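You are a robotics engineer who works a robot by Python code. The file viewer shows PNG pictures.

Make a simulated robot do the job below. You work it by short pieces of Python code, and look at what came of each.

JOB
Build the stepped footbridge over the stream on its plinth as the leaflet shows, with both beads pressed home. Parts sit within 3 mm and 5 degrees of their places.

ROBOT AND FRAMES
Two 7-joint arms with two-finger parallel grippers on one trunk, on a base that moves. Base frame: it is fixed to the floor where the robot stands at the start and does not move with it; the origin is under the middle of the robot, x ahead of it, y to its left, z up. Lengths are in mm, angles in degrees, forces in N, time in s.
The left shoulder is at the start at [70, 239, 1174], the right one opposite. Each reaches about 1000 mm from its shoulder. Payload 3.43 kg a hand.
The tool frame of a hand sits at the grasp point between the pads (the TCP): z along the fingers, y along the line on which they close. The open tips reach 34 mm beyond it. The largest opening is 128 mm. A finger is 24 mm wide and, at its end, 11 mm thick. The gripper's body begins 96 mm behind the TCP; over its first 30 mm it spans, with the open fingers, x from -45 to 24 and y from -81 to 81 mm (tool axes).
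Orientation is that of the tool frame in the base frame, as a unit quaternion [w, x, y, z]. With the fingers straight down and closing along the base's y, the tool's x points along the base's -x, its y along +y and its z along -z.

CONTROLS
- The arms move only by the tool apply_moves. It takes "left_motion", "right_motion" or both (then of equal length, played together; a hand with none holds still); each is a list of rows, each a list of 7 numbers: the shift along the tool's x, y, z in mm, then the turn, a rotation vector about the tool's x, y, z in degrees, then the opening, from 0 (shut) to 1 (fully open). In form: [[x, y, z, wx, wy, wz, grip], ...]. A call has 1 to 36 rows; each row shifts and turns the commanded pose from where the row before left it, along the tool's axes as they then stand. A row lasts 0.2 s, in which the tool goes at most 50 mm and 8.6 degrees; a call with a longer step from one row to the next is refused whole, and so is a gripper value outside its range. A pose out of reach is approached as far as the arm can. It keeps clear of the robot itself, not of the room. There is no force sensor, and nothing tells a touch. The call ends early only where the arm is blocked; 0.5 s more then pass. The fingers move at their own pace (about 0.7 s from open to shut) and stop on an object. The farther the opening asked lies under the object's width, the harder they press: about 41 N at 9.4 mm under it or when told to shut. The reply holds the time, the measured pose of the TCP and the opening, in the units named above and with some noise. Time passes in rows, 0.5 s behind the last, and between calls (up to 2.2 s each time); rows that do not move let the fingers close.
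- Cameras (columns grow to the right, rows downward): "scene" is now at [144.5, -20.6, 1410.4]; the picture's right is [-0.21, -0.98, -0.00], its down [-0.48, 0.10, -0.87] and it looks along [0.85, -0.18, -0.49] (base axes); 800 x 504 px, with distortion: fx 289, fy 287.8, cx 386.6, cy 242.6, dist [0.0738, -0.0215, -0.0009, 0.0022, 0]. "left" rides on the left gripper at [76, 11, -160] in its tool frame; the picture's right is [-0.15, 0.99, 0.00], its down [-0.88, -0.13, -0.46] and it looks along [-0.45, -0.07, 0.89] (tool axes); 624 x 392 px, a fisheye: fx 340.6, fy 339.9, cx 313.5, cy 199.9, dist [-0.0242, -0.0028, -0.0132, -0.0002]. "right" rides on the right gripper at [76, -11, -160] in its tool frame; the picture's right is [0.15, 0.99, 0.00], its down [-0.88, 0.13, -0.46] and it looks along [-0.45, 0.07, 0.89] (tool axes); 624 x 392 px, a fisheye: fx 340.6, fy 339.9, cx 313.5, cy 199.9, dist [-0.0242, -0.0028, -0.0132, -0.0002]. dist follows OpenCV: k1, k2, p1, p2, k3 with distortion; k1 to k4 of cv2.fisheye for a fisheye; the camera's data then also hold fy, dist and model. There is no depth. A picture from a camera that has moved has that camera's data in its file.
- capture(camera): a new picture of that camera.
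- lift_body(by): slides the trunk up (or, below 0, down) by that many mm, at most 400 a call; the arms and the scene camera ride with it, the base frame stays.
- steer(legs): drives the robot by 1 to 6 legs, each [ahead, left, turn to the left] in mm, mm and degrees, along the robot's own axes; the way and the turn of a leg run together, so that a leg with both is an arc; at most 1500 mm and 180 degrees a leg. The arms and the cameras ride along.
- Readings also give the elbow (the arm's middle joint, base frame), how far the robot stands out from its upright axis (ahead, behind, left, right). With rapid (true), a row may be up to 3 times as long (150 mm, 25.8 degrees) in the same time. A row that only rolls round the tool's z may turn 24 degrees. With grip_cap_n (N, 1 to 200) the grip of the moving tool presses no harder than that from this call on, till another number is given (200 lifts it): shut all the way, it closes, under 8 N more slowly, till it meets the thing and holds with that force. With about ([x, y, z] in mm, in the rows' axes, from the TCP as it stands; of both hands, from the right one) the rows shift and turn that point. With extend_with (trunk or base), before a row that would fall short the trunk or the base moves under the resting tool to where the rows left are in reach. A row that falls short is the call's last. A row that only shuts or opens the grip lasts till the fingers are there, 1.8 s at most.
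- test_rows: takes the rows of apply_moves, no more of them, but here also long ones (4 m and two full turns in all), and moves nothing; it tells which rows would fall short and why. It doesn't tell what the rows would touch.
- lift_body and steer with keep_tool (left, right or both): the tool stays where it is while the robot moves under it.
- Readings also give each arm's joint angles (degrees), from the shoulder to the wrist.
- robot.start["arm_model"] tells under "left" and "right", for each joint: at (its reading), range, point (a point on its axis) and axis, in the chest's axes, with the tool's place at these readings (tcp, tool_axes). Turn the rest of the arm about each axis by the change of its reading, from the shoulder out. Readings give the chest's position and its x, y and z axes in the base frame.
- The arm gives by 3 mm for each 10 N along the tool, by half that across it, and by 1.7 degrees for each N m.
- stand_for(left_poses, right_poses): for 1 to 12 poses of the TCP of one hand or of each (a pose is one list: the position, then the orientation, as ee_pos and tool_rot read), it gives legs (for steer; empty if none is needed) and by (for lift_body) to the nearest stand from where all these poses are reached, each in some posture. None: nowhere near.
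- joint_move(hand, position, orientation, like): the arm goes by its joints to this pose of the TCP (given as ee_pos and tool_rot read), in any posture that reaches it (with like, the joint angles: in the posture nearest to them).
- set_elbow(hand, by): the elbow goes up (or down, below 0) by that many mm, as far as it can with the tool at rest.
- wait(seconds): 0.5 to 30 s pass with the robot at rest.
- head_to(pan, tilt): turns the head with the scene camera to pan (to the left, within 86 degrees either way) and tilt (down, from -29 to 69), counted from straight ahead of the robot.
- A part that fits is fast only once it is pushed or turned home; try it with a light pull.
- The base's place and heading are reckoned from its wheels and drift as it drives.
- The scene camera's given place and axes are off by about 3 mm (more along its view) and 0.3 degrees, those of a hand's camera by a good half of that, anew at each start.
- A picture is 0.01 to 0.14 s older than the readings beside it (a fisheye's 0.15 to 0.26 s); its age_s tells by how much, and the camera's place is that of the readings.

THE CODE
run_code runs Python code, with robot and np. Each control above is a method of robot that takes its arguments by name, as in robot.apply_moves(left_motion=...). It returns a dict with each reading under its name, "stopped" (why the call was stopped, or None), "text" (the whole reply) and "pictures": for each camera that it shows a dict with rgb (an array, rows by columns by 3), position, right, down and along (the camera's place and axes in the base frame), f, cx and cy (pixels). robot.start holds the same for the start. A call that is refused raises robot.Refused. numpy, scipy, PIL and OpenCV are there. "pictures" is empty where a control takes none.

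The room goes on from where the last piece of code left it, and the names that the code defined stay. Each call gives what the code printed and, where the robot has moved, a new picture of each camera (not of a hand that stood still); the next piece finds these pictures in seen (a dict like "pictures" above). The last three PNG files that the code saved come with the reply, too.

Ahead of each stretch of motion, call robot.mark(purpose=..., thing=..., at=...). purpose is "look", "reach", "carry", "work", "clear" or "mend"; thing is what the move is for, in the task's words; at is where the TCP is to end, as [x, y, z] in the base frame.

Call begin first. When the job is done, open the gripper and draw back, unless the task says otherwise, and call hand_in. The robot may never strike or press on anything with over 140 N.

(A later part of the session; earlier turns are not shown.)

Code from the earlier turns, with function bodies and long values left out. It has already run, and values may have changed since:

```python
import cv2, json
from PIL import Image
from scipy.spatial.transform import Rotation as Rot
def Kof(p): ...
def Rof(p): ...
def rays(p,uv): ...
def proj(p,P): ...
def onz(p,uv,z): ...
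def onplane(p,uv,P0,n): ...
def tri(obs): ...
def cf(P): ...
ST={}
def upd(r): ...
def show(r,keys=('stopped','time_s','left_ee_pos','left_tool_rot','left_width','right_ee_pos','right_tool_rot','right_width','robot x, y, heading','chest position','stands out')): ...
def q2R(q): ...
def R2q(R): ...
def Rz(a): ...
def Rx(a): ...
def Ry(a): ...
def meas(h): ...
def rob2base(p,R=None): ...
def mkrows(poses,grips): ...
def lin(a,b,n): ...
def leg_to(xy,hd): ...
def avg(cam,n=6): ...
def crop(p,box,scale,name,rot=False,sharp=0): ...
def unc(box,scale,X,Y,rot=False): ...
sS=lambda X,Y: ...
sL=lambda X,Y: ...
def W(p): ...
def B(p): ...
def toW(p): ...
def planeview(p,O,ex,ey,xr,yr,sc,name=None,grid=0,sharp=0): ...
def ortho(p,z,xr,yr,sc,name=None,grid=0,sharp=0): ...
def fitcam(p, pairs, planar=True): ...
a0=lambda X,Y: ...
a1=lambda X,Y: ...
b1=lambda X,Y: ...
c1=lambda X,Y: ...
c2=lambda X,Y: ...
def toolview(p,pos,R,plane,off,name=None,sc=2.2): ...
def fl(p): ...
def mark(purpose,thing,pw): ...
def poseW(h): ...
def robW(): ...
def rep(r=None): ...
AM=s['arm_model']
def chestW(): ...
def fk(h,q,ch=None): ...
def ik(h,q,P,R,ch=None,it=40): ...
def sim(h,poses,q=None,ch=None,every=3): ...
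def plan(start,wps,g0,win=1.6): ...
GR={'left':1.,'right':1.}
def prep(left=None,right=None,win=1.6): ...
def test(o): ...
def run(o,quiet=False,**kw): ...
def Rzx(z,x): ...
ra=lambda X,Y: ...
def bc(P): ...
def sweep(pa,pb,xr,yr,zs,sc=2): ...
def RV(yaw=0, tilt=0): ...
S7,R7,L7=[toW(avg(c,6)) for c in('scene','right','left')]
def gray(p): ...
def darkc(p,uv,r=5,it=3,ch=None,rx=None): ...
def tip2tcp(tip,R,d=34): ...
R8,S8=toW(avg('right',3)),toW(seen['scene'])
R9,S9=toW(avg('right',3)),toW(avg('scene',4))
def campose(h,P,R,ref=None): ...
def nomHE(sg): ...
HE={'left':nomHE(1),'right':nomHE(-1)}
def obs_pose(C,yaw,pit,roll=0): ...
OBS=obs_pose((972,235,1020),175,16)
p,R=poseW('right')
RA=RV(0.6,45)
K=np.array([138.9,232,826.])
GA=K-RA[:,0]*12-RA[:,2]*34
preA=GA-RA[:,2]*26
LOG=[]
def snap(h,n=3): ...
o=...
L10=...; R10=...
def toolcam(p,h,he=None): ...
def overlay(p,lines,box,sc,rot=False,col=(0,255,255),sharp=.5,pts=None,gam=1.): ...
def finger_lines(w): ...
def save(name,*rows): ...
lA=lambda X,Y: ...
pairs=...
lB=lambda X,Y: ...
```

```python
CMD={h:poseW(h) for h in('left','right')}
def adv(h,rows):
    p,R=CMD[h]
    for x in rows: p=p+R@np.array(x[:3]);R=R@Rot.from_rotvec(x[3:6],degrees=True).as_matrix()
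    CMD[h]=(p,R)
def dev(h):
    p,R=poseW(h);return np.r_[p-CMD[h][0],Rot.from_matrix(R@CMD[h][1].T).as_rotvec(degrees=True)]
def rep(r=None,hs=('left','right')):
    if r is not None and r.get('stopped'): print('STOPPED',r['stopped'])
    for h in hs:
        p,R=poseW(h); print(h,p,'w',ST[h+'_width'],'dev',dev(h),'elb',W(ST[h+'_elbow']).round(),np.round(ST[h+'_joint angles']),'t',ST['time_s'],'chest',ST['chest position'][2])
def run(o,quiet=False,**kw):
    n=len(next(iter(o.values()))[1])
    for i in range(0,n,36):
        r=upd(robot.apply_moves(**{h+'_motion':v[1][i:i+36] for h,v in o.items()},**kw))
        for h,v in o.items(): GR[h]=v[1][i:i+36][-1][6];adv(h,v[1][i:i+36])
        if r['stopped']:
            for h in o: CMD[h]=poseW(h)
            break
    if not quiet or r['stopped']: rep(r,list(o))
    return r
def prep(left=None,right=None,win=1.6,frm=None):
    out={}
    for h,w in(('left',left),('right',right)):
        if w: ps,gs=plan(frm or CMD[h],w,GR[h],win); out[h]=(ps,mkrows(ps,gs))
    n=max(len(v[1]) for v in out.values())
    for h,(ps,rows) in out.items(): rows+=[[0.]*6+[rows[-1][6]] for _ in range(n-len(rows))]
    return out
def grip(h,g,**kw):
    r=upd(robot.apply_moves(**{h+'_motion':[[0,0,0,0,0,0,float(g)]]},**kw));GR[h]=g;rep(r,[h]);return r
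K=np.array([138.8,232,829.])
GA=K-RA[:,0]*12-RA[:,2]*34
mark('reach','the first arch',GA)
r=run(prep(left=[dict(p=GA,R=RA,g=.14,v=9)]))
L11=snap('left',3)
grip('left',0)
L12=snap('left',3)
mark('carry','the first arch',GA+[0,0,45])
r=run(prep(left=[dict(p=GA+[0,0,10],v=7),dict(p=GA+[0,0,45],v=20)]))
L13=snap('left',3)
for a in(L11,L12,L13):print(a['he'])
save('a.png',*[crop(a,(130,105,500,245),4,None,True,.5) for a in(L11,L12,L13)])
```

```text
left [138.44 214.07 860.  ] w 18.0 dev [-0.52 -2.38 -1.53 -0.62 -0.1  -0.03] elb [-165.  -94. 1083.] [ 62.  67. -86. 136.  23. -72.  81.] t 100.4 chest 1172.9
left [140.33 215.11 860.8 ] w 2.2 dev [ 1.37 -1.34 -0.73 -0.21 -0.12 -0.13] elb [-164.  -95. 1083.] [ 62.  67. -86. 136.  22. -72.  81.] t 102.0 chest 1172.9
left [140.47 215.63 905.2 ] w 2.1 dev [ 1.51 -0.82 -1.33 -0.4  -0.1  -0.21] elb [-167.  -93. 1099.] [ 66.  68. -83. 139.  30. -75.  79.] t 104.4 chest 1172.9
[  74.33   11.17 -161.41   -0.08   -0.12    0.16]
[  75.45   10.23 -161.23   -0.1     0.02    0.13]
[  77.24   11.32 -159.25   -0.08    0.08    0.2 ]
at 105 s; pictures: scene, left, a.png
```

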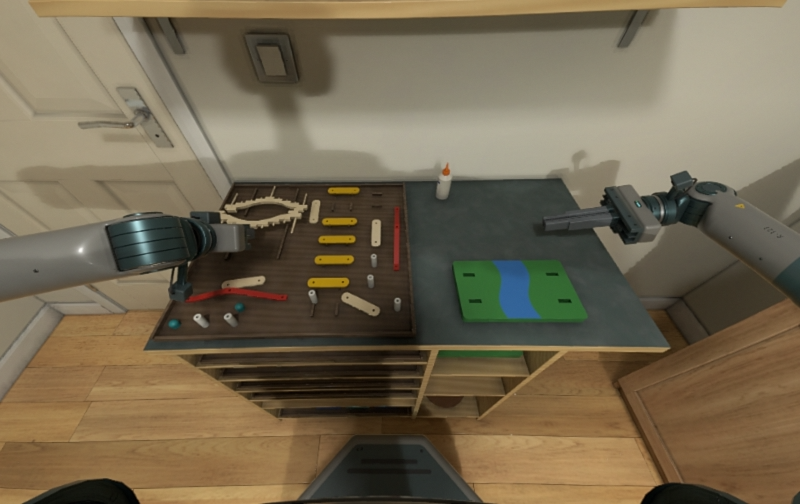

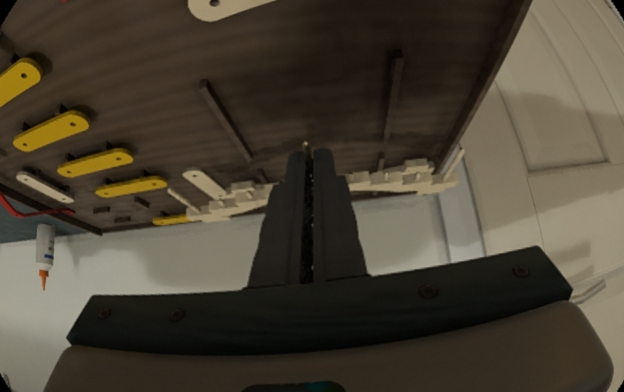

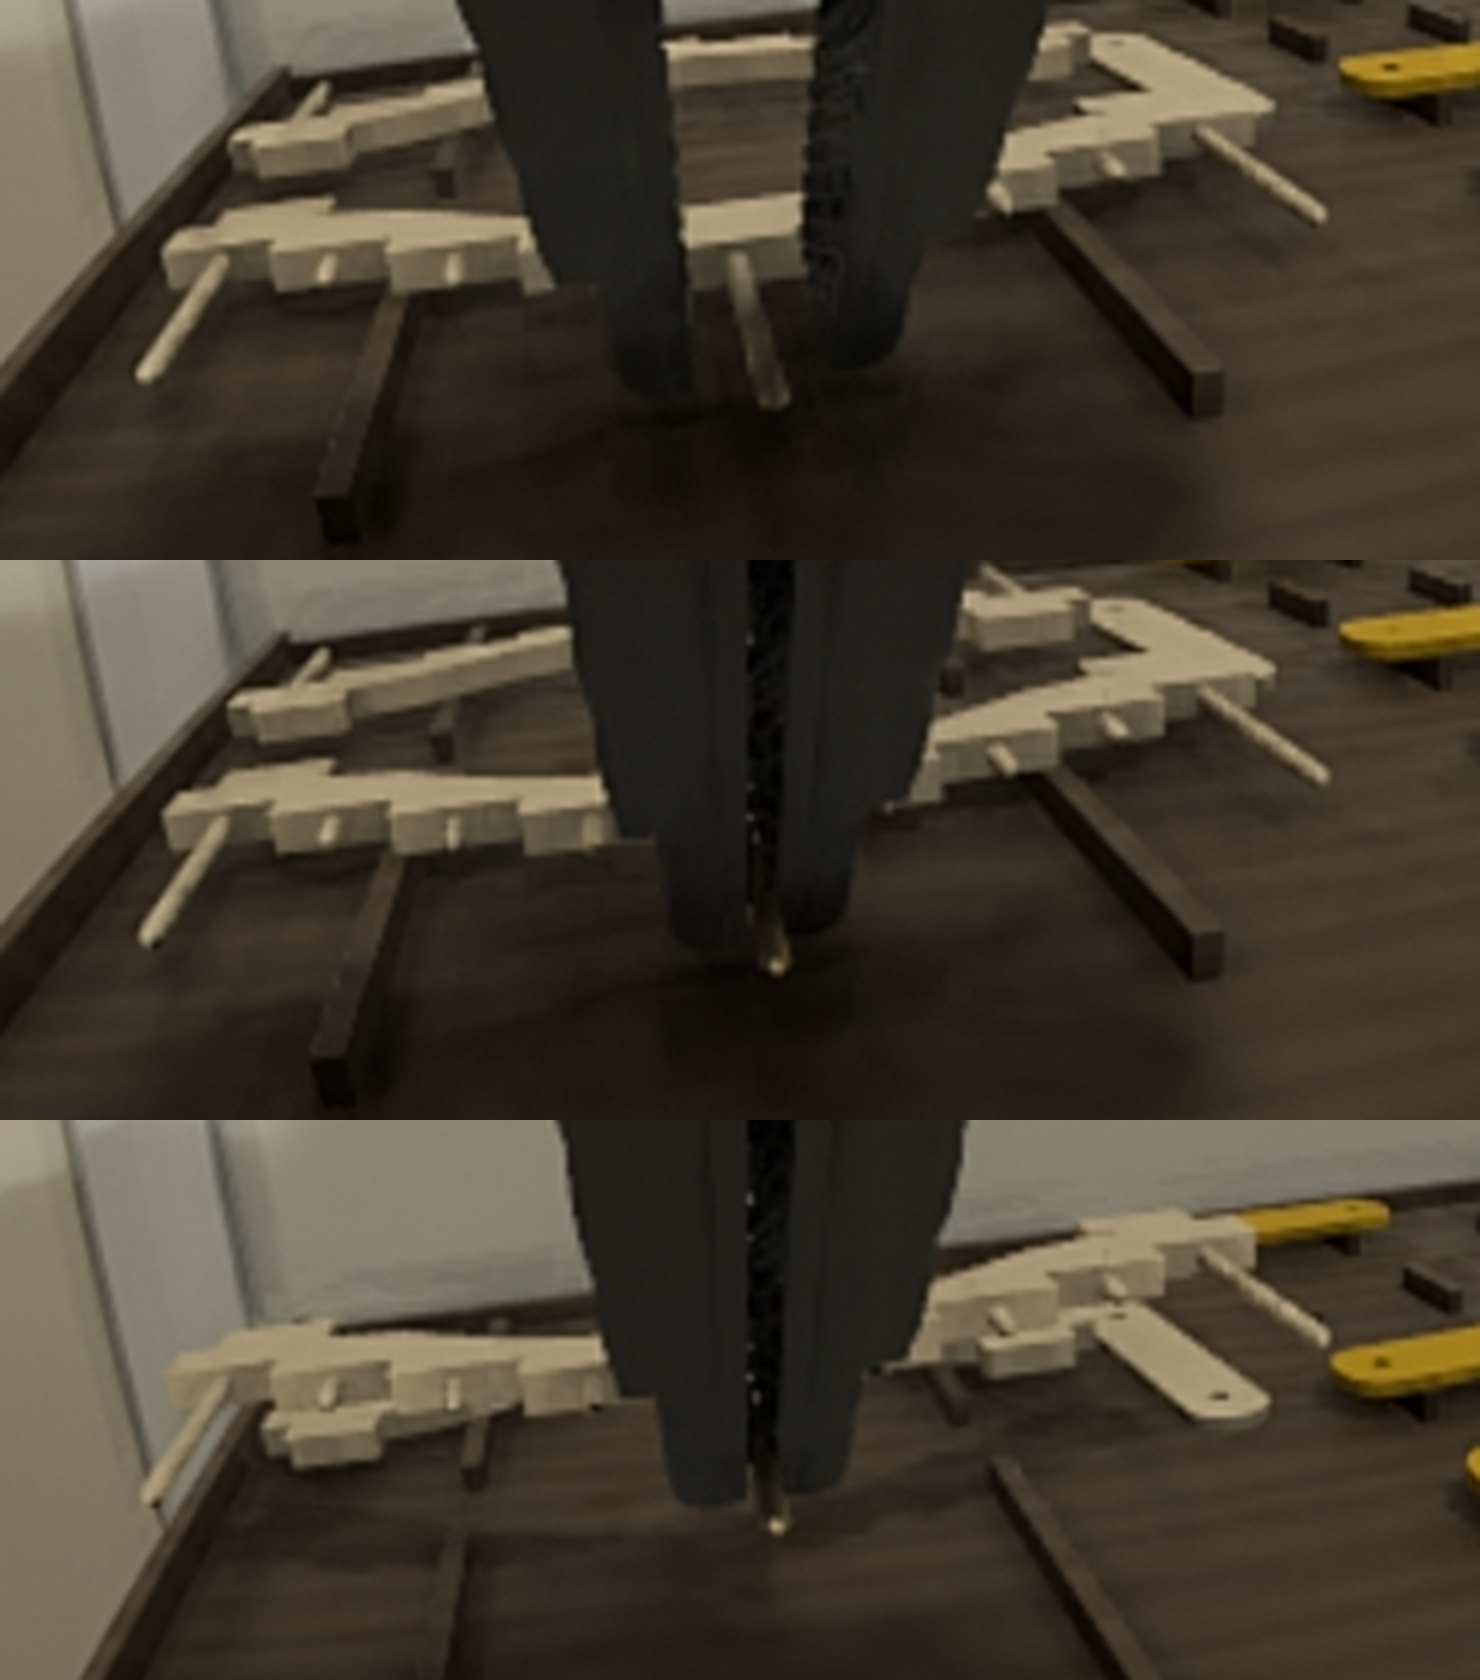

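```python
src='''
from scipy.ndimage import map_coordinates
def T4(R=np.eye(3),t=(0,0,0)):
    T=np.eye(4);T[:3,:3]=R;T[:3,3]=t;return T
def ap(T,P): return np.asarray(P,float)@T[:3,:3].T+T[:3,3]
def dT(x): return T4(Rot.from_rotvec(x[3:6],degrees=True).as_matrix(),x[:3])
def circ(r,c=(0,0),n=24,a0=0,a1=360,end=False):
    a=np.radians(np.linspace(a0,a1,n,endpoint=end));return np.c_[c[0]+r*np.cos(a),c[1]+r*np.sin(a)]
def prism(poly,z0,z1,F=np.eye(4),crease=False,rim=False,solid=True,use=True,nocap=()):
    return dict(poly=np.asarray(poly,float),z0=z0,z1=z1,F=F,crease=crease,rim=rim,solid=solid and not rim,use=use,nocap=nocap)
def box(x0,x1,y0,y1,z0,z1,**k): return prism([[x0,y0],[x1,y0],[x1,y1],[x0,y1]],z0,z1,**k)
FXZ=T4(np.array([[1,0,0],[0,0,-1],[0,1,0.]]))   # poly (x,z), extruded along -y
def verts(prs):
    return np.vstack([ap(p['F'],np.c_[np.vstack([p['poly']]*2),np.repeat([p['z0'],p['z1']],len(p['poly']))]) for p in prs])
def hits(pr,T,C,X):
    Ti=np.linalg.inv(T@pr['F']);c=ap(Ti,C);x=ap(Ti,X);d=x-c
    dz=np.where(np.abs(d[:,2])<1e-9,1e-9,d[:,2]);ta=(pr['z0']-c[2])/dz;tb=(pr['z1']-c[2])/dz
    t0=np.maximum(np.minimum(ta,tb),0);t1=np.minimum(np.maximum(ta,tb),1);ok=t1>t0
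    A=pr['poly'];Bq=np.roll(A,-1,0);e=Bq-A
    den=d[:,None,0]*e[None,:,1]-d[:,None,1]*e[None,:,0];den=np.where(np.abs(den)<1e-12,1e-12,den)
    w=A-c[:2];t=(w[:,0]*e[:,1]-w[:,1]*e[:,0])[None]/den;u=(w[None,:,0]*d[:,None,1]-w[None,:,1]*d[:,None,0])/den
    on=(u>=0)&(u<1)
    cross=(on&(t>=t0[:,None])&(t<=t1[:,None])).any(1);ins=(on&(t>t0[:,None])).sum(1)%2==1
    return ok&(cross|ins)
def hitany(prs,T,C,X):
    h=np.zeros(len(X),bool)
    for p in prs:
        if p['solid']: h|=hits(p,T,C,X)
    return h
def gripper(w,m=.6):
    L=[box(-25,25,-77,77,-142,-95),box(-46,-24,-22,22,-135,-95),prism(circ(42,n=10),-280,-140)]
    for s_ in(-1,1):
        for th,za,zb in((11,-2,34),(17,-96,1)):
            a,b=sorted((s_*(w/2+.3),s_*(w/2+th+m+.8)));L.append(box(-12-m,12+m,a,b,za,zb+m))
    return L
def samples(prs,T,pic,occ=(),step=1.3,mar=2.2):
    C=pic['position'];I=[];J=[];TT=[];NN=[];KD=[];PI=[];off=0;V=ap(T,verts(prs));Cl=ap(np.linalg.inv(T),C)
    for ip,p in enumerate(prs):
        A=p['poly'];n=len(A);M=(T@p['F'])[:3,:3];e=np.roll(A,-1,0)-A
        sg=np.sign((A[:,0]*np.roll(A[:,1],-1)-A[:,1]*np.roll(A[:,0],-1)).sum())
        sn=np.c_[e[:,1],-e[:,0],np.zeros(n)]*sg;sn=(sn/np.linalg.norm(sn,axis=1)[:,None])@M.T;up=M[:,2]
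        E=[]
        if p['use']:
          for i in range(n):
            j=(i+1)%n
            if p['rim']: E.append((off+n+i,off+n+j,up,-sn[i],2));continue
            if 0 not in p['nocap']:E.append((off+i,off+j,-up,sn[i],0))
            if 1 not in p['nocap']:E.append((off+n+i,off+n+j,up,sn[i],0))
            E.append((off+i,off+n+i,sn[i-1],sn[i],3))
        for a,b,n1,n2,k in E:
            v=C-(V[a]+V[b])/2;D=np.linalg.norm(v);v=v/D;f1,f2=n1@v,n2@v
            if k==2:
                if f1<.15:continue
                kd,nn=2,n2
            elif (f1>0)!=(f2>0): kd,nn=0,n1+n2
            elif f1>.12 and f2>.12 and p['crease'] and n1@n2<.5: kd,nn=1,n2-n1
            else: continue
            d=V[b]-V[a];L=np.linalg.norm(np.cross(d,v))/D*pic['f']
            if L<.25:continue
            m=max(1,int(round(L/step)));o=np.cross(d,v);o/=np.linalg.norm(o);o*=np.sign(o@nn) or 1
            for t in (np.arange(m)+.5)/m: I.append(a);J.append(b);TT.append(t);NN.append(o);KD.append(kd);PI.append(ip)
        off+=2*n
    I,J,TT,NN,KD,PI=map(np.array,(I,J,TT,NN,KD,PI))
    if len(I)==0:return None
    X=V[I]+(V[J]-V[I])*TT[:,None];v=X-C;D=np.linalg.norm(v,axis=1)[:,None];v=v/D;px=D/pic['f']
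    ok=~hitany(prs,T,C,X+NN*.05*(KD==0)[:,None]-v*.4)
    sil=KD==0
    ok&=~(sil&(hitany(prs,T,C,X+NN*px*.5+v*250)|hitany(prs,T,C,X+NN*px*mar+v*250)))
    for op,oT,ext in occ:
        for s_ in(-mar,0,mar): ok&=~hitany(op,oT,C,X+NN*px*s_+v*ext)
    uv=proj(pic,X);n2=proj(pic,X+NN*.1)-uv;tg=proj(pic,X+(V[J]-V[I])*.01)-uv
    tg/=np.linalg.norm(tg,axis=1)[:,None];nr=np.c_[-tg[:,1],tg[:,0]];nr*=np.sign((nr*n2).sum(1))[:,None]
    H,Wd=pic['rgb'].shape[:2];ok&=(uv[:,0]>4)&(uv[:,0]<Wd-5)&(uv[:,1]>4)&(uv[:,1]<H-5)
    if pic['model']=='fisheye': ok&=np.hypot(uv[:,0]-pic['cx'],uv[:,1]-pic['cy'])<338
    return dict(I=I[ok],J=J[ok],t=TT[ok],uv=uv[ok],n=nr[ok],kd=KD[ok],pi=PI[ok])
def measure(pic,S,rng,score=None,minc=10):
    im=pic.get('rgbf',pic['rgb']).astype(np.float32);st=.25;ss=np.arange(-rng-2,rng+2.001,st)
    tg=np.c_[-S['n'][:,1],S['n'][:,0]];pr=0
    for k in(-.6,0,.6):
        P=(S['uv'][:,None]+ss[None,:,None]*S['n'][:,None]+k*tg[:,None]).astype(np.float32)
        pr=pr+cv2.remap(im,P[...,0],P[...,1],cv2.INTER_CUBIC)/3
    g=pr[:,:-4]-pr[:,4:];sm=ss[2:-2];G=np.linalg.norm(g,axis=2)/1.7
    if score is not None:
        sc=np.array(score,float);gs=g@sc/np.linalg.norm(sc)
        G=np.where((S['kd']!=1)[:,None],np.clip(gs,0,None),G)
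    pk=(G>=np.roll(G,1,1))&(G>np.roll(G,-1,1))&(np.abs(sm)<=rng)[None]
    w=G*pk*np.exp(-.5*(sm/(.8*rng))**2)[None];k=w.argmax(1);r=np.arange(len(k));c=G[r,k]*(w.max(1)>0)
    idx=np.clip(k[:,None]+np.arange(-5,6)[None],0,G.shape[1]-1);ww=np.clip(G[r[:,None],idx]-.45*c[:,None],0,None)+1e-9
    s_=(ww*sm[idx]).sum(1)/ww.sum(1);ok=c>minc
    o={k_:v[ok] for k_,v in S.items()};o['m']=o['uv']+o['n']*s_[ok,None];o['w']=np.clip(c[ok]/35,0,1);return o
def mvcam(pic,x):
    q=dict(pic);R=Rot.from_rotvec(x[3:6],degrees=True).as_matrix();M=R@Rof(pic)
    piv=pic['position']+np.asarray(pic['along'])*170
    q['position']=piv+R@(pic['position']-piv)+x[:3];q['right'],q['down'],q['along']=M.T;return q
def fit(items,x0,sig,rngs=(4,2.5,1.5,1.5),verbose=True,epx=.8):
    """items: functions x(dict)->(pic,prisms,T,occ,opts). x0,sig: dicts of start values and prior sigmas."""
    keys=list(sig);sz=[np.size(x0[k]) for k in keys];v0=np.concatenate([np.ravel(x0[k]) for k in keys]).astype(float)
    sg=np.concatenate([np.broadcast_to(np.ravel(sig[k]),(n,)) for k,n in zip(keys,sz)]).astype(float)
    def un(z):
        v=v0+z*sg;x=dict(x0);o=0
        for k,n in zip(keys,sz): x[k]=v[o:o+n] if np.ndim(x0[k]) else v[o];o+=n
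        return x
    z=np.zeros(len(v0))
    for rng in rngs:
        x=un(z);Ms=[]
        for f in items:
            pic,prs,T,occ,op=f(x);S=samples(prs,T,pic,occ,mar=op.get('mar',2.2))
            if S is not None and 'keep' in op:
                V=verts(prs);k=op['keep'](V[S['I']]+(V[S['J']]-V[S['I']])*S['t'][:,None],S);S={a:b[k] for a,b in S.items()}
            Ms.append(None if S is None or len(S['I'])==0 else measure(pic,S,rng,op.get('score'),op.get('minc',10)))
        def res(z,parts=False):
            x=un(z);out=[]
            for f,M in zip(items,Ms):
                if M is None or len(M['I'])==0: out.append(np.zeros(0));continue
                pic,prs,T,occ,op=f(x);V=verts(prs);X=ap(T,V[M['I']]+(V[M['J']]-V[M['I']])*M['t'][:,None])
                out.append(((M['m']-proj(pic,X))*M['n']).sum(1)-op.get('bias',0)*(M['kd']!=1))
            return out
        for it in range(3):
            r0=res(z);r=np.concatenate(r0);w=np.concatenate([M['w'] for M in Ms if M is not None])
            w=np.sqrt(w/(1+(r/max(.35,rng*.2))**2))/epx
            Jm=np.stack([(np.concatenate(res(z+np.eye(len(z))[i]*1e-3))-r)/1e-3 for i in range(len(z))],1)*w[:,None]
            Hs=Jm.T@Jm+np.eye(len(z));z=z-np.linalg.solve(Hs,Jm.T@(r*w)+z)
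    r0=res(z);x=un(z);sd=np.sqrt(np.diag(np.linalg.inv(Hs)))*sg;o=0;x['sd']={}
    for k,n in zip(keys,sz): x['sd'][k]=sd[o:o+n];o+=n
    if verbose: print('  edges',[(len(a),round(float(np.median(a)),2),round(float(1.48*np.median(np.abs(a))),2)) if len(a) else 0 for a in r0])
    x['M']=Ms;x['r']=r0;return x
def view(items,x,idx,box=None,sc=None,rot=False,size=(1400,900),gam=.8,meas=False):
    U=[];Mm=[]
    for i in idx:
        pic,prs,T,occ,op=items[i](x);S=samples(prs,T,pic,occ,step=.8,mar=op.get('mar',2.2))
        if S is not None:U.append(S['uv'])
        if meas and x['M'][i] is not None: Mm.append(x['M'][i]['m'])
    U=np.vstack(U)
    if box is None: box=np.r_[np.maximum(U.min(0)-10,0),U.max(0)+10].astype(int)
    sc=sc or min(size[0]/(box[2]-box[0]),size[1]/(box[3]-box[1]))
    c=crop(pic,box,sc,None,False,.4);c=(255*(c/255.)**gam).astype(np.uint8)
    for P,col in((U,(0,255,255)),)+(((np.vstack(Mm),(255,0,255)),) if Mm else ()):
        for u in (P-box[:2]+.5)*sc-.5: cv2.circle(c,(int(u[0]*16),int(u[1]*16)),13,col,-1,cv2.LINE_AA,4)
    return c[::-1,::-1].copy() if rot else c
def stack(name,ims,ax=0):
    m=max(i.shape[1-ax] for i in ims);pad=lambda i:np.pad(i,((0,0),(0,m-i.shape[1]),(0,0)) if ax==0 else ((0,m-i.shape[0]),(0,0),(0,0)))
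    o=np.concatenate([pad(i) for i in ims],ax)
    if name: Image.fromarray(o).save(name)
    return o
DIM=dict(pitch=24.1,rise=8.,h0=13.,th=8.,pr=2.,pl=51.,ps=10.,tx=88.5,tw=12.,td=9.5,end=109.3,row=32.2,sw=12.5,sh=4.35,PL=118.6,PW=70.,PT=16.,cr=7.)
def arch(d):
    p=d['pitch'];h=lambda i:d['h0']+d['rise']*(4-abs(i))
    half=[[p/2,h(0)]]
    for i in range(1,5): half+=[[p*(i-.5),h(i)],[p*(i+.5) if i<4 else d['end'],h(i)]]
    half+=[[d['end'],0],[d['tx']+d['tw'],0],[d['tx']+d['tw'],-d['td']],[d['tx']-d['tw'],-d['td']],[d['tx']-d['tw'],0]]
    half+=[[74,2.6],[62,5.3],[50,11.8],[37,18.9],[25,22.7],[12,25.2]]
    half=np.array(half);poly=np.vstack([half,[[0,25.7]],half[::-1]*[-1,1]])
    L=[prism(poly,-d['th']/2,d['th']/2,FXZ)]
    for i in range(-4,5):
        top=h(i)+(d['pl'] if i%4==0 else d['ps'])
        L.append(prism(circ(d['pr'],(p*i,0),16),h(i),top-1.5,nocap=(0,1)))
        L.append(prism(circ(d['pr']-.6,(p*i,0),12),top-1.5,top,nocap=(0,)))
    return L
def nointr(X,S): return ~((np.abs(X[:,0])<76)&(X[:,2]<26.5)&(X[:,2]<47-np.abs(X[:,0])*.45)&(S['pi']==0))
def plinth(d):
    a,b,r=d['PL'],d['PW'],d['cr']
    poly=np.vstack([circ(r,(sx*(a-r),sy*(b-r)),5,a0,a0+90,True) for sx,sy,a0 in((1,1,0),(-1,1,90),(-1,-1,180),(1,-1,270))])
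    L=[prism(poly,-d['PT'],0,crease=True)]
    for sx in(-1,1):
        for sy in(-1,1): L.append(box(sx*d['tx']-d['sw'],sx*d['tx']+d['sw'],sy*d['row']-d['sh'],sy*d['row']+d['sh'],-1,0,rim=True))
    return L
def TofP(PR): return T4(PR[1],PR[0])
def tcpV(pic,h=None):
    t,Rc=HE[h or pic['h']];R=Rof(pic)@Rc.T;return pic['position']-R@t,R
def own(pic,w=None): return (gripper(pic['w'] if w is None else w),TofP(tcpV(pic)),30)
'''
open('/workdir/lib.py','w').write(src);exec(src)
L7.update(h='left',w=128.)
for a in(R7,R8,R9):a.update(h='right',w=128. if a is R7 else 102.4)
for a in(L10,L11,L12,L13): print(tcpV(a)[0],a['tcp'][0],Rot.from_matrix(tcpV(a)[1]@RA.T).as_rotvec(degrees=True),Rot.from_matrix(a['tcp'][1]@RA.T).as_rotvec(degrees=True))
TA0=T4(Rz(.5)@Rx(90),(139,302,837))
CREAM=(1,.8,.5)
Ls=[L7,L10,L11]
def mk(i): return lambda x:(mvcam(Ls[i],x['c%d'%i]),arch(x),TA0@dT(x['A']),[own(Ls[i])],dict(score=CREAM,keep=nointr,bias=x['b']))
its=[mk(i) for i in range(3)]
x0=dict(DIM,A=np.zeros(6),b=0.,c0=np.zeros(6),c1=np.zeros(6),c2=np.zeros(6));cs=[.7]*3+[.2]*3
x=fit(its,x0,dict(A=3,c0=cs,c1=cs,c2=cs,b=.2,pitch=.5,rise=.3,h0=1,th=.5,pr=.3,pl=2,ps=1,tx=1.5,tw=.5,td=1,end=1.5))
print({k:np.round(x[k],2) for k in x['sd']});print((TA0@dT(x['A']))[:3])
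stack('a.png',[view(its,x,[i],rot=True,size=(1400,600)) for i in range(3)]);
```

```text
[138.74 196.27 877.59] [138.63 197.77 877.9 ] [0.15 0.31 0.  ] [0.31 0.13 0.21]
[138.66 214.32 862.36] [138.44 214.07 860.  ] [-0.55  0.   -0.2 ] [-0.62 -0.1  -0.03]
[141.07 214.75 862.38] [140.33 215.11 860.8 ] [-0.1   0.   -0.16] [-0.21 -0.12 -0.13]
[139.92 215.37 904.06] [140.47 215.63 905.2 ] [-0.3   0.11 -0.2 ] [-0.4  -0.1  -0.21]
  edges [(453, 0.04, 0.22), (315, -0.03, 0.22), (330, -0.05, 0.29)]
{'A': array([-0.38,  1.04,  2.64, -0.6 , -0.05,  0.09]), 'c0': array([ 0.07, -0.21,  0.19, -0.04, -0.05, -0.14]), 'c1': array([-0.25,  0.33,  0.65,  0.07, -0.01,  0.1 ]), 'c2': array([ 0.2 ,  0.03, -0.89, -0.04,  0.04,  0.03]), 'b': np.float64(0.04), 'pitch': np.float64(24.17), 'rise': np.float64(8.18), 'h0': np.float64(12.07), 'th': np.float64(8.23), 'pr': np.float64(1.84), 'pl': np.float64(50.23), 'ps': np.float64(8.7), 'tx': np.float64(88.93), 'tw': np.float64(11.75), 'td': np.float64(9.14), 'end': np.float64(108.77)}
[[  1.    -0.     0.01 138.64]
 [  0.01   0.01  -1.   299.36]
 [  0.     1.     0.01 838.04]]
at 105 s; pictures: a.png
```

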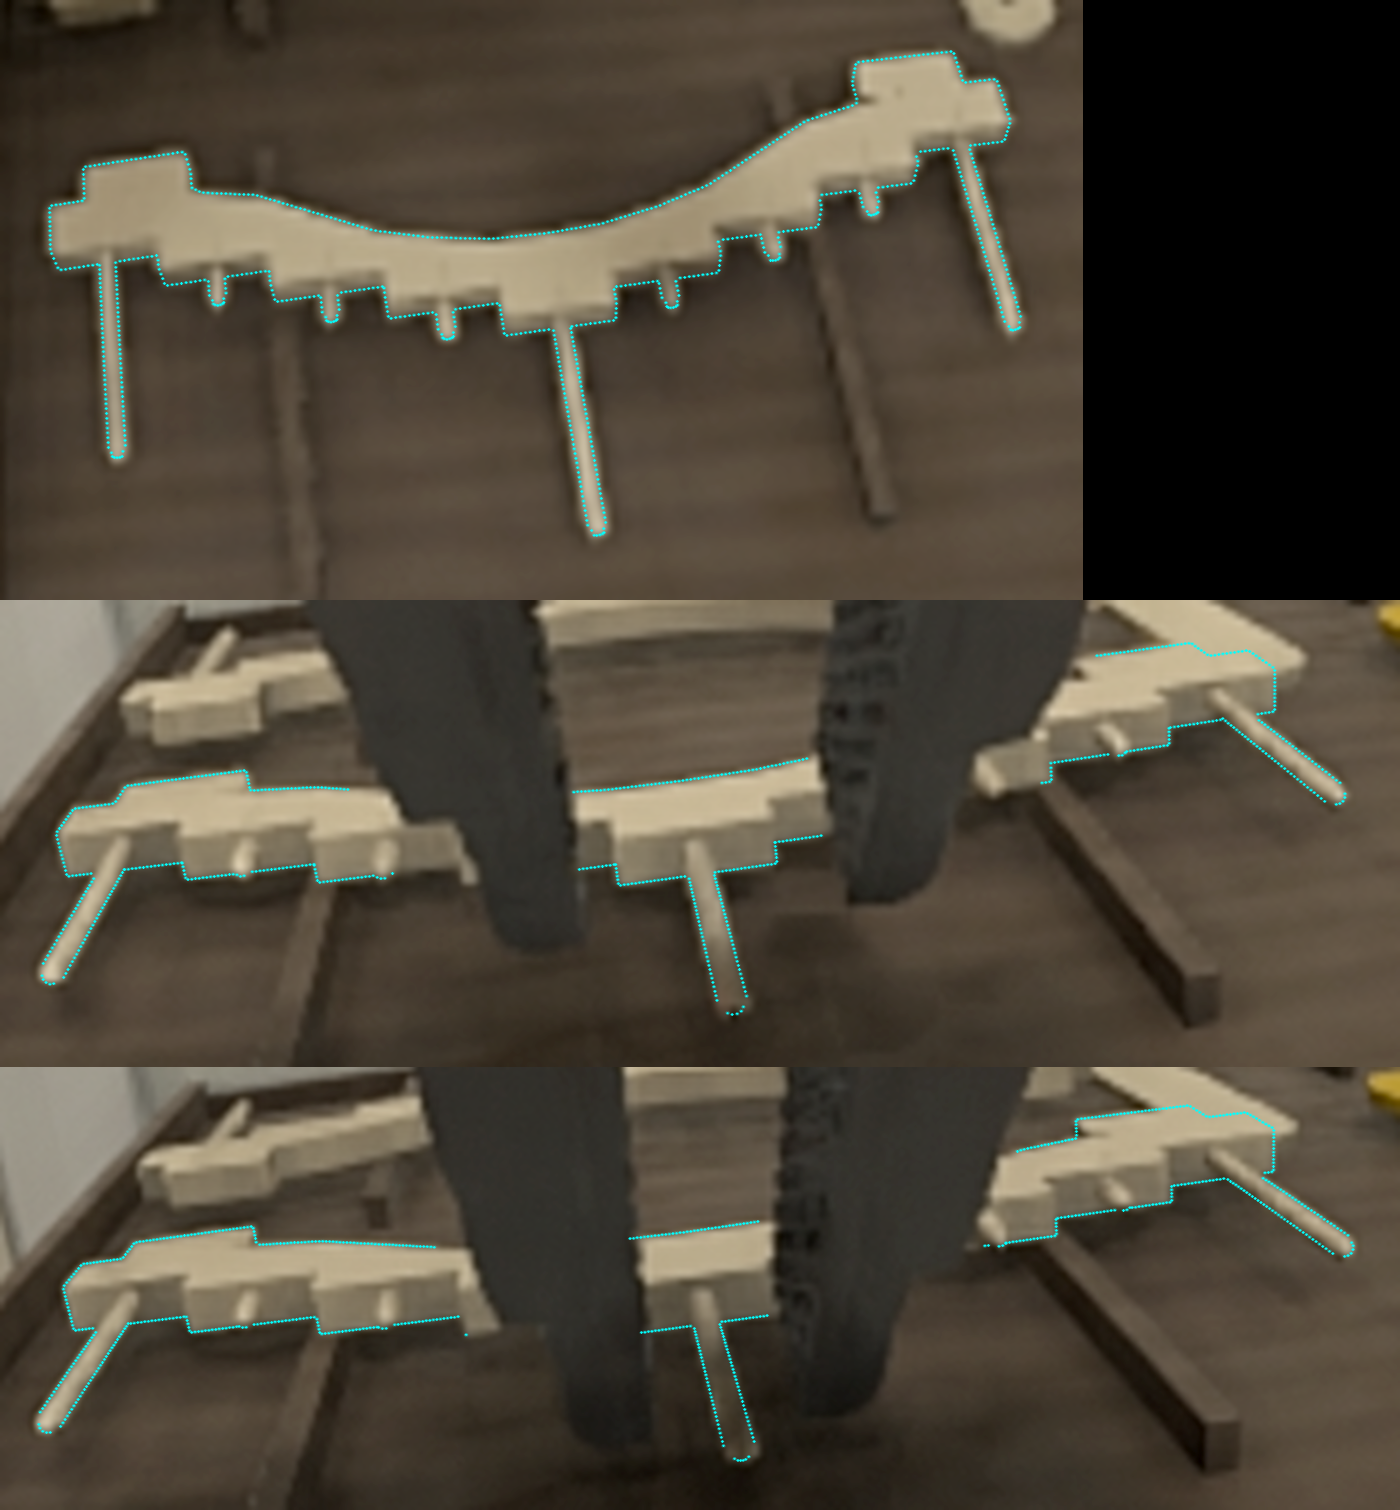

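```python
DIM.update(pitch=24.,rise=8.,h0=12.,th=8.,pr=1.85,pl=50.,ps=8.8,tx=88.,tw=11.75,td=9.,end=108.,row=32.,PL=118.)
def greenkeep(X,S): return (S['kd']==2)|(X[:,2]>-.1)
PA=T4(Rz(-6.6),(790.5,388.5,840));PB=T4(Rz(.9),(721,119,840))
Rs=[R7,R9,R10]
def mk(i): return lambda x:(mvcam(Rs[i],x['c%d'%i]),plinth(x),(PA@dT(x['A']) if i==0 else PB@dT(x['B'])),[own(Rs[i])],dict(bias=0,minc=6))
its=[mk(i) for i in range(3)]
x0=dict(DIM,A=np.zeros(6),B=np.zeros(6),c0=np.zeros(6),c1=np.zeros(6),c2=np.zeros(6));cs=[1.]*3+[.25]*3
x=fit(its,x0,dict(A=[3,3,3,.3,.3,1],B=[3,3,3,.3,.3,1],c0=cs,c1=cs,c2=cs,row=.5,sw=.5,sh=.5,PL=2,PW=2,PT=2,cr=2),rngs=(6,4,2.5,1.5,1.5))
print({k:np.round(x[k],2) for k in x['sd']});print((PB@dT(x['B']))[:3])
stack('a.png',[view(its,x,[i],size=(1400,520),gam=.7) for i in range(3)]);
xP=x
TAw=T4(Rz(.6)@Rx(90),(139.5,299,838));TAh0=np.linalg.inv(TofP(tcpV(L12)))@TAw
its2=[lambda x,p=p:(toolcam(p,'left'),arch(DIM),TAh0@dT(x['A']),[(gripper(2.2),np.eye(4),30)],dict(score=CREAM,keep=nointr)) for p in(L12,)]
x=fit(its2,dict(A=np.zeros(6)),dict(A=[3,3,3,1,1,1]));TAh=TAh0@dT(x['A']);print(x['A'],x['sd']);print(TAh)
stack('b.png',[view(its2,x,[0],rot=True)]);
```

```text
edges [(679, 0.02, 0.25), (709, -0.02, 0.18), (602, -0.01, 0.15)]
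{'A': array([-0.5 ,  0.44, -0.33, -0.03, -0.01,  0.06]), 'B': array([-0.22, -0.7 ,  1.41,  0.06, -0.  , -0.07]), 'c0': array([ 0.05, -0.06,  0.04,  0.01, -0.01, -0.01]), 'c1': array([-0.42, -0.86,  1.15,  0.07,  0.02, -0.06]), 'c2': array([ 0.45,  0.93, -1.3 ,  0.02, -0.24, -0.06]), 'row': np.float64(32.04), 'sw': np.float64(12.41), 'sh': np.float64(4.35), 'PL': np.float64(117.97), 'PW': np.float64(69.98), 'PT': np.float64(15.72), 'cr': np.float64(7.8)}
[[  1.    -0.01  -0.   720.79]
 [  0.01   1.    -0.   118.3 ]
 [  0.     0.     1.   841.41]]
  edges [(295, -0.02, 0.28)]
[ 1.58  2.11  1.54  0.09 -0.02  0.11] {'A': array([0.09, 0.11, 0.24, 0.14, 0.15, 0.06])}
[[ -0.    -0.7    0.71 -42.88]
 [ -1.     0.    -0.    -0.66]
 [  0.    -0.71  -0.7   74.17]
 [  0.     0.     0.     1.  ]]
at 105 s; pictures: a.png, b.png
```

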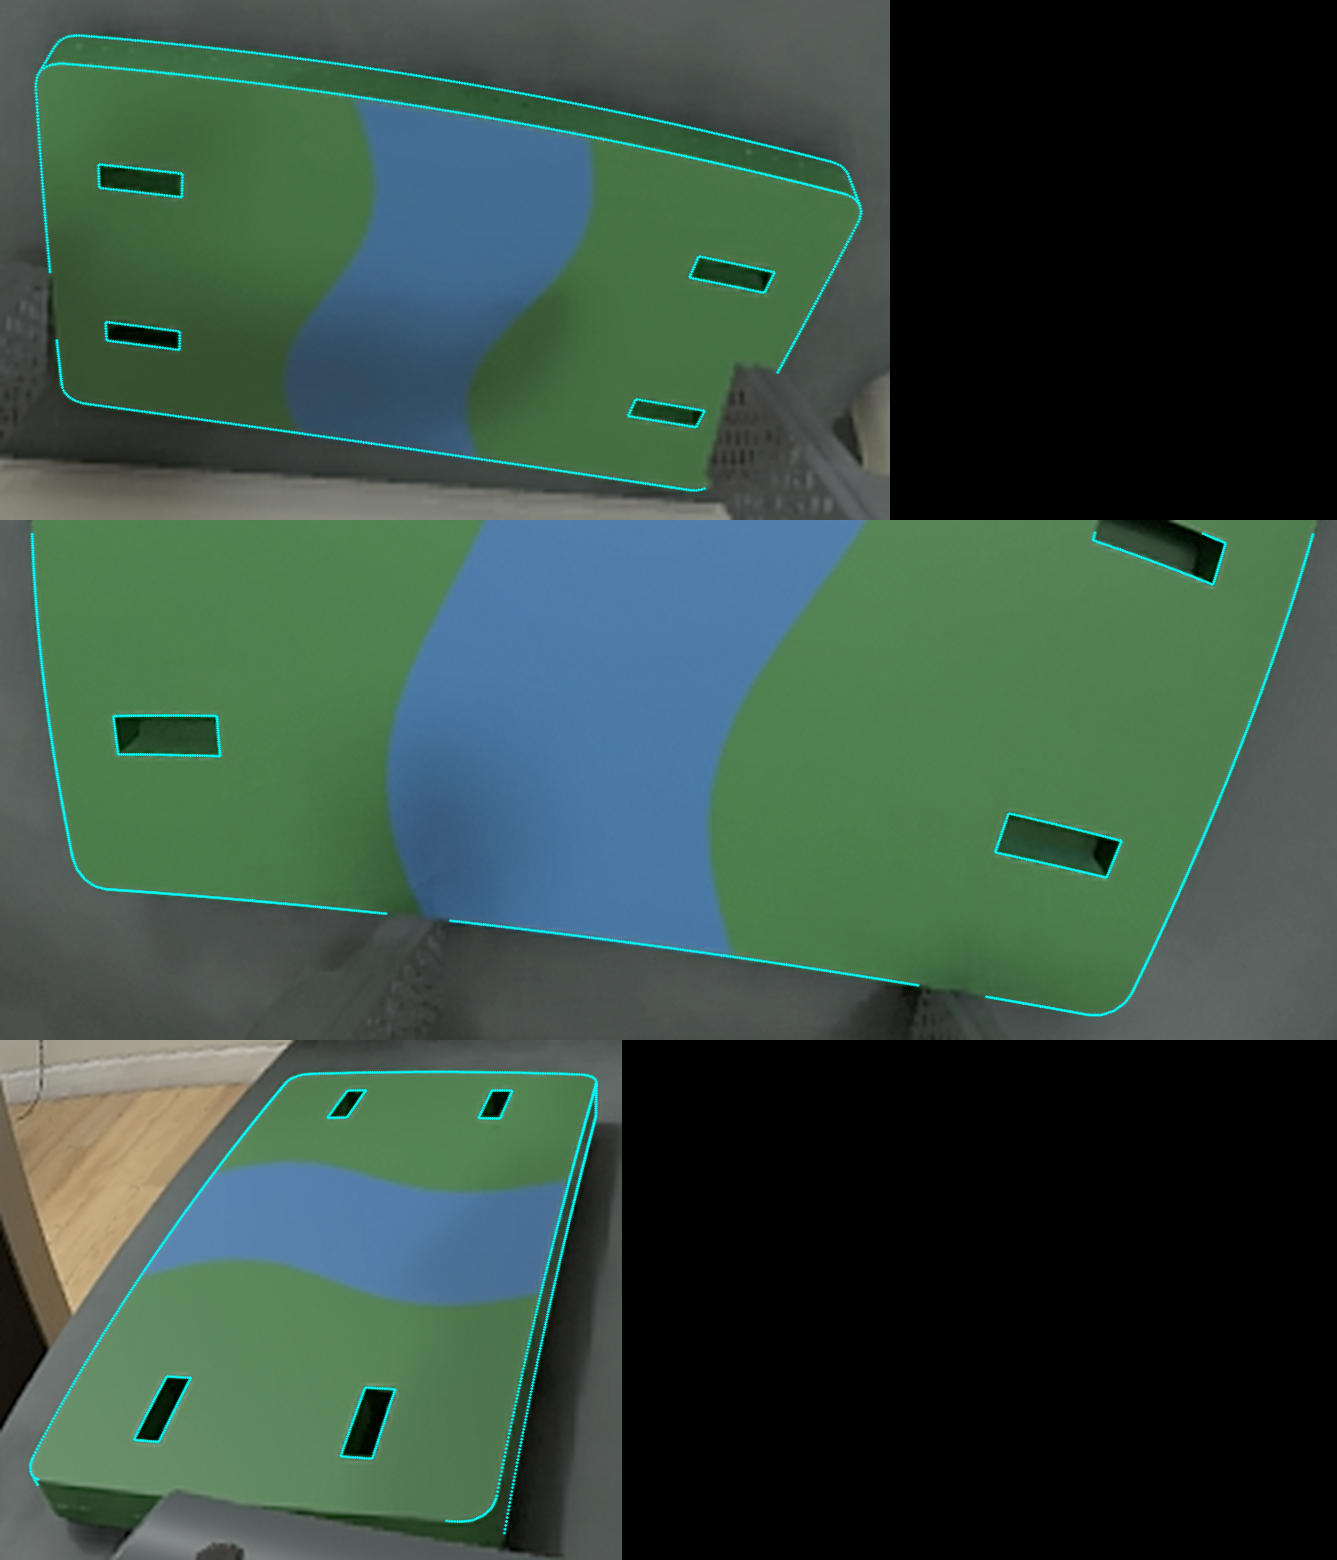

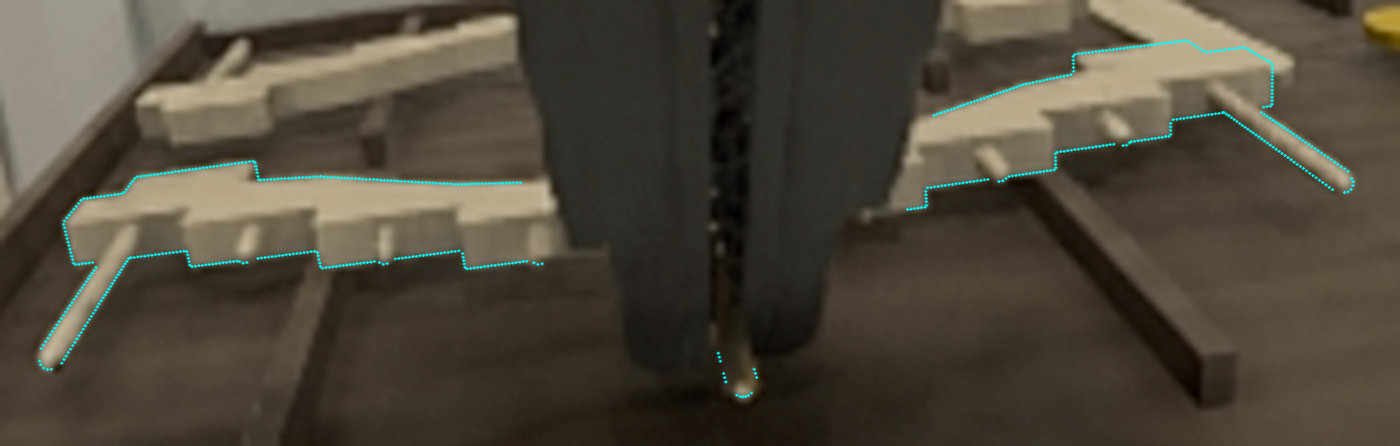

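```python
DIM.update(sw=12.4,sh=4.35,PL=118.,PW=70.,PT=15.8,cr=7.8)
PB=T4(Rz(.85),(720.8,118.3,841.))
def PRof(T): return T[:3,3].copy(),T[:3,:3].copy()
tgtA=PB@T4(Rz(180),(0,32,0))
Ph,Rh_=PRof(T4(t=(0,0,9+12))@tgtA@np.linalg.inv(TAh));print(Ph,Rh_)
for sg in(1,-1):
    R0_=CMD['left'][1]
    o=prep(left=[dict(p=(170,190,985),R=R0_@Rz(sg*18),v=34),dict(p=(260,175,1030),R=R0_@Rz(sg*55)),dict(p=(520,150,1030),R=R0_@Rz(sg*135)),dict(p=Ph+[-25,0,45],R=Rh_),dict(p=Ph,v=16)],win=2.5)
    sim('left',o['left'][0],every=5);test(o)
```

```text
[721.48 127.91 944.69] [[-0.01  1.   -0.01]
 [ 0.7   0.01  0.71]
 [ 0.71 -0.   -0.7 ]]
0 [139. 216. 907.] q [ 67.  67. -83. 138.  30. -75.  78.] e 0.0 elb [-166.  -91. 1099.] wr [ 141.   50. 1073.]
4 [173. 192. 980.] q [ 78.  63. -82. 144.  40. -86.  63.] e 12.3 elb [-153.  -57. 1132.] wr [ 173.   33. 1146.]
5 [190. 187. 995.] q [ 82.  61. -83. 144.  43. -90.  59.] e 23.6 elb [-141.  -37. 1142.] wr [ 189.   36. 1161.]
6 [ 210.  183. 1005.] q [ 85.  57. -84. 144.  45. -93.  54.] e 29.5 elb [-125.  -14. 1152.] wr [ 208.   37. 1172.]
7 [ 229.  180. 1015.] q [ 88.  53. -85. 144.  47. -96.  50.] e 32.9 elb [-108.    9. 1164.] wr [ 229.   37. 1182.]
8 [ 248.  177. 1023.] q [ 91.  49. -87. 144.  49. -98.  46.] e 33.7 elb [ -88.   29. 1178.] wr [ 249.   35. 1191.]
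9 [ 270.  174. 1028.] q [  93.   45.  -88.  144.   50. -100.   42.] e 31.8 elb [ -64.   52. 1192.] wr [ 274.   31. 1197.]
10 [ 295.  172. 1030.] q [  95.   40.  -90.  144.   51. -101.   38.] e 26.7 elb [ -34.   74. 1205.] wr [ 300.   25. 1199.]
11 [ 321.  169. 1030.] q [  97.   35.  -92.  144.   52. -102.   35.] e 18.5 elb [  -2.   94. 1217.] wr [ 326.   16. 1198.]
12 [ 347.  167. 1030.] q [  99.   30.  -94.  144.   54. -103.   31.] e 7.8 elb [  31.  110. 1229.] wr [ 351.    5. 1197.]
15 [ 424.  159. 1030.] q [ 103.   16.  -97.  139.   57. -103.   16.] e 0.0 elb [ 127.  137. 1261.] wr [ 426.   -8. 1197.]
20 [ 559.  145. 1021.] q [ 107.   -4. -101.  123.   63.  -99.  -16.] e 0.0 elb [ 280.  134. 1293.] wr [ 561.  -22. 1188.]
25 [698. 128. 981.] q [ 104.  -23. -103.  102.   63.  -96.  -52.] e 0.3 elb [ 413.   98. 1260.] wr [ 701.  -39. 1148.]
28 [720. 128. 948.] q [  81.  -23.  -93.   97.   40. -113.  -68.] e 3.2 elb [ 414.  103. 1110.] wr [ 721.  -37. 1113.]
29 [721. 128. 945.] q [  78.  -23.  -92.   96.   38. -114.  -70.] e 4.2 elb [ 414.  100. 1095.] wr [ 723.  -37. 1110.]
29 rows: left hand would fall short: row 4, 5, 6, 7 (row 4: joint 4 at its end (1 is at the shoulder); short by 25.0 mm and 6.0 degrees; another posture of the arm reaches the last pose; with extend_with the robot looks for a place from which the rows are in reach)
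0 [139. 216. 907.] q [ 67.  67. -83. 138.  30. -75.  78.] e 0.0 elb [-166.  -91. 1099.] wr [ 141.   50. 1073.]
4 [173. 192. 980.] q [ 72.  63. -75. 144.  40. -89.  99.] e 12.1 elb [-151.  -59. 1113.] wr [ 173.   33. 1146.]
5 [190. 187. 995.] q [ 74.  60. -73. 144.  43. -93. 108.] e 23.2 elb [-138.  -38. 1114.] wr [ 189.   36. 1161.]
6 [ 210.  183. 1005.] q [ 75.  56. -72. 144.  45. -98. 118.] e 28.8 elb [-121.  -14. 1112.] wr [ 208.   37. 1171.]
7 [ 229.  180. 1015.] q [  76.   52.  -71.  144.   46. -102.  128.] e 31.7 elb [-101.   10. 1112.] wr [ 229.   37. 1182.]
8 [ 248.  177. 1023.] q [  77.   48.  -70.  144.   48. -106.  138.] e 32.3 elb [ -80.   32. 1114.] wr [ 250.   35. 1191.]
9 [ 270.  174. 1028.] q [  78.   43.  -71.  144.   49. -109.  149.] e 30.2 elb [ -54.   56. 1117.] wr [ 274.   31. 1197.]
10 [ 295.  172. 1030.] q [  80.   38.  -73.  144.   49. -112.  160.] e 25.2 elb [ -25.   78. 1120.] wr [ 300.   25. 1198.]
11 [ 321.  169. 1030.] q [  81.   33.  -74.  144.   49. -115.  171.] e 17.4 elb [   7.   98. 1122.] wr [ 326.   16. 1198.]
12 [ 347.  167. 1030.] q [  77.   28.  -70.  144.   47. -115.  172.] e 43.7 elb [  44.  112. 1093.] wr [ 348.    7. 1197.]
13 [ 372.  164. 1030.] q [  72.   22.  -66.  144.   43. -115.  172.] e 96.0 elb [  85.  120. 1061.] wr [ 369.   -4. 1196.]
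14 [ 398.  162. 1030.] q [  67.   15.  -62.  144.   36. -115.  172.] e 147.5 elb [ 135.  121. 1025.] wr [ 392.  -16. 1197.]
15 [ 424.  159. 1030.] q [  62.    7.  -58.  143.   26. -115.  172.] e 194.3 elb [193. 114. 988.] wr [ 415.  -29. 1200.]
16 [ 450.  157. 1030.] q [  57.   -2.  -54.  142.   13. -115.  172.] e 228.4 elb [255.  94. 954.] wr [ 436.  -41. 1205.]
17 [ 474.  154. 1030.] q [  26.  -23.  -35.  135.  -49. -115.  117.] e 105.7 elb [401. -82. 836.] wr [ 454.    2. 1159.]
18 [ 501.  152. 1030.] q [  25.  -23.  -38.  132.  -49. -115.  129.] e 104.9 elb [402. -84. 836.] wr [ 479.    2. 1154.]
19 [ 529.  149. 1027.] q [  25.  -23.  -42.  128.  -48. -115.  143.] e 103.0 elb [404. -86. 835.] wr [ 505.    2. 1145.]
20 [ 559.  145. 1021.] q [  25.  -23.  -45.  125.  -47. -115.  156.] e 100.4 elb [405. -88. 835.] wr [ 534.    0. 1135.]
21 [ 590.  141. 1014.] q [  26.  -23.  -49.  120.  -45. -115.  171.] e 99.1 elb [406. -87. 836.] wr [ 563.   -1. 1123.]
22 [ 620.  137. 1007.] q [  22.  -23.  -49.  117.  -49. -115.  172.] e 147.7 elb [ 407. -107.  826.] wr [ 578.    4. 1095.]
23 [ 651.  134. 1000.] q [  19.  -23.  -49.  113.  -53. -115.  172.] e 213.6 elb [ 407. -128.  817.] wr [ 590.    7. 1066.]
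24 [679. 130. 992.] q [  16.  -23.  -49.  111.  -55. -114.  172.] e 273.0 elb [ 407. -147.  809.] wr [ 599.    9. 1039.]
25 [698. 128. 981.] q [  13.  -23.  -49.  109.  -57. -111.  172.] e 309.0 elb [ 406. -167.  803.] wr [ 606.    6. 1015.]
26 [708. 128. 968.] q [  10.  -23.  -49.  107.  -58. -109.  172.] e 322.4 elb [ 406. -183.  799.] wr [610.   1. 996.]
27 [715. 128. 956.] q [   8.  -23.  -49.  106.  -58. -106.  172.] e 329.1 elb [ 406. -198.  796.] wr [614.  -4. 980.]
28 [720. 128. 948.] q [   7.  -23.  -49.  105.  -59. -104.  172.] e 333.6 elb [ 406. -206.  794.] wr [616.  -7. 969.]
29 [721. 128. 945.] q [   6.  -23.  -49.  105.  -59. -104.  172.] e 335.1 elb [ 406. -209.  793.] wr [616.  -8. 966.]
29 rows: left hand would fall short: row 4, 5, 6, 7, 8, 9, 10, 11, 12, 13, 14, 15, 16, 17, 18, 19, 20, 21, 22 (row 4: joint 4 at its end (1 is at the shoulder); short by 25.0 mm and 6.0 degrees; another posture of the arm reaches the last pose; with extend_with the robot looks for a place from which the rows are in reach)
at 110 s; pictures: scene
```

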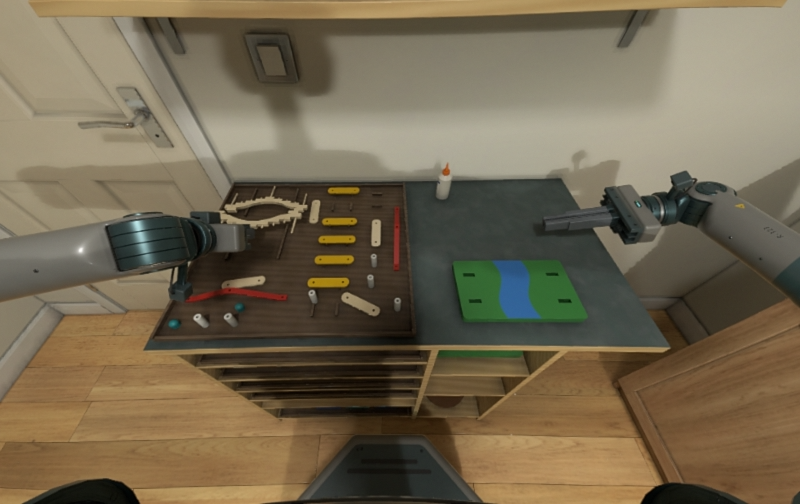

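```python
def chest_at(u,v,hd,z): return np.array([u,v,z])+Rz(hd)@[1.5,0,0],Rz(hd)
def ik3(h,q,P,R,ch,it=25):
    q=np.array(q,float);fr=[0,1,3,4,5,6]
    for k in range(it):
        p,Rr,pts,axs=fk(h,q,ch);e=np.r_[P-p,Rot.from_matrix(R@Rr.T).as_rotvec()*300]
        if np.linalg.norm(e)<.5:return q,pts
        J=np.array([np.r_[np.cross(a,p-o),a*300] for a,o in zip(axs,pts)]).T[:,fr]
        dq=J.T@np.linalg.solve(J@J.T+50*np.eye(6),e);dq*=min(1,.5/np.abs(dq).max());q[fr]+=np.degrees(dq)
    return None,None
def margin(h,P,R,ch,j3s=(-100,-85,-70,-55),q0=None):
    rg=np.array(AM[h]['range']);best=(-99,None,None);q=np.array(q0 if q0 is not None else([85,30,-85,100,70,-90,30] if h=='left' else [45,60,-50,70,-35,80,-95]),float)
    for j3 in j3s:
        q[2]=j3;qq,pts=ik3(h,q,np.array(P,float),R,ch)
        if qq is None: continue
        q=qq.copy();m=np.minimum(qq-rg[:,0],rg[:,1]-qq)[:6].copy();m[3]=min(144-qq[3],(qq[3]-22))
        if m.min()>best[0]:best=(m.min(),qq,pts[3])
    return best
R45u=Rh_
KP={'plR_f':((817,86,890),RV()),'plR_b':((817,150,890),RV()),'plR_hi':((817,86,980),RV()),'plM_hi':((721,86,1010),RV()),'plL':((625,86,890),RV()),'archB':((721,128,930),R45u),'archF':((721,64,930),R45u),
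'nearL':((40,45,865),RV()),'near150':((157,45,865),RV()),'near hi':((220,60,960),RV()),'farY':((335,445,862),RV()),'farArch':((133,440,862),RV())}
print(list(KP))
for st in[(455,-344,90,1172),(455,-344,90,1260),(560,-344,90,1172),(560,-335,90,1240),(520,-345,80,1220),(470,-345,75,1240),(560,-345,80,1240)]:
    ch=chest_at(*st);print(st,[int(margin('left',P,R,ch)[0]) for P,R in KP.values()],'obs',int(margin('right',OBS[0],OBS[1],ch,(-70,-50,-30))[0]))
```

```text
['plR_f', 'plR_b', 'plR_hi', 'plM_hi', 'plL', 'archB', 'archF', 'nearL', 'near150', 'near hi', 'farY', 'farArch']
(455, -344, 90, 1172) [-11, -13, -11, 3, 16, -1, -5, 10, 4, 4, 21, 26] obs 38
(455, -344, 90, 1260) [-11, -15, -11, 3, 16, 1, -1, 15, 9, 5, 12, 19] obs 35
(560, -344, 90, 1172) [5, 5, 5, 18, 29, 4, -3, 21, 9, 7, 26, 16] obs 53
(560, -335, 90, 1240) [5, 5, 4, 17, 30, 0, -3, 23, 11, 5, 25, 15] obs 53
(520, -345, 80, 1220) [10, 11, 10, 22, 28, 0, -5, 15, 4, 0, 38, 34] obs 41
(470, -345, 75, 1240) [9, 10, 9, 22, 32, 0, -3, 9, 0, -4, 40, 41] obs 24
(560, -345, 80, 1240) [16, 17, 16, 27, 24, 0, 0, 21, 8, 1, 37, 28] obs 45
at 110 s; pictures: none, as the robot has not moved
```

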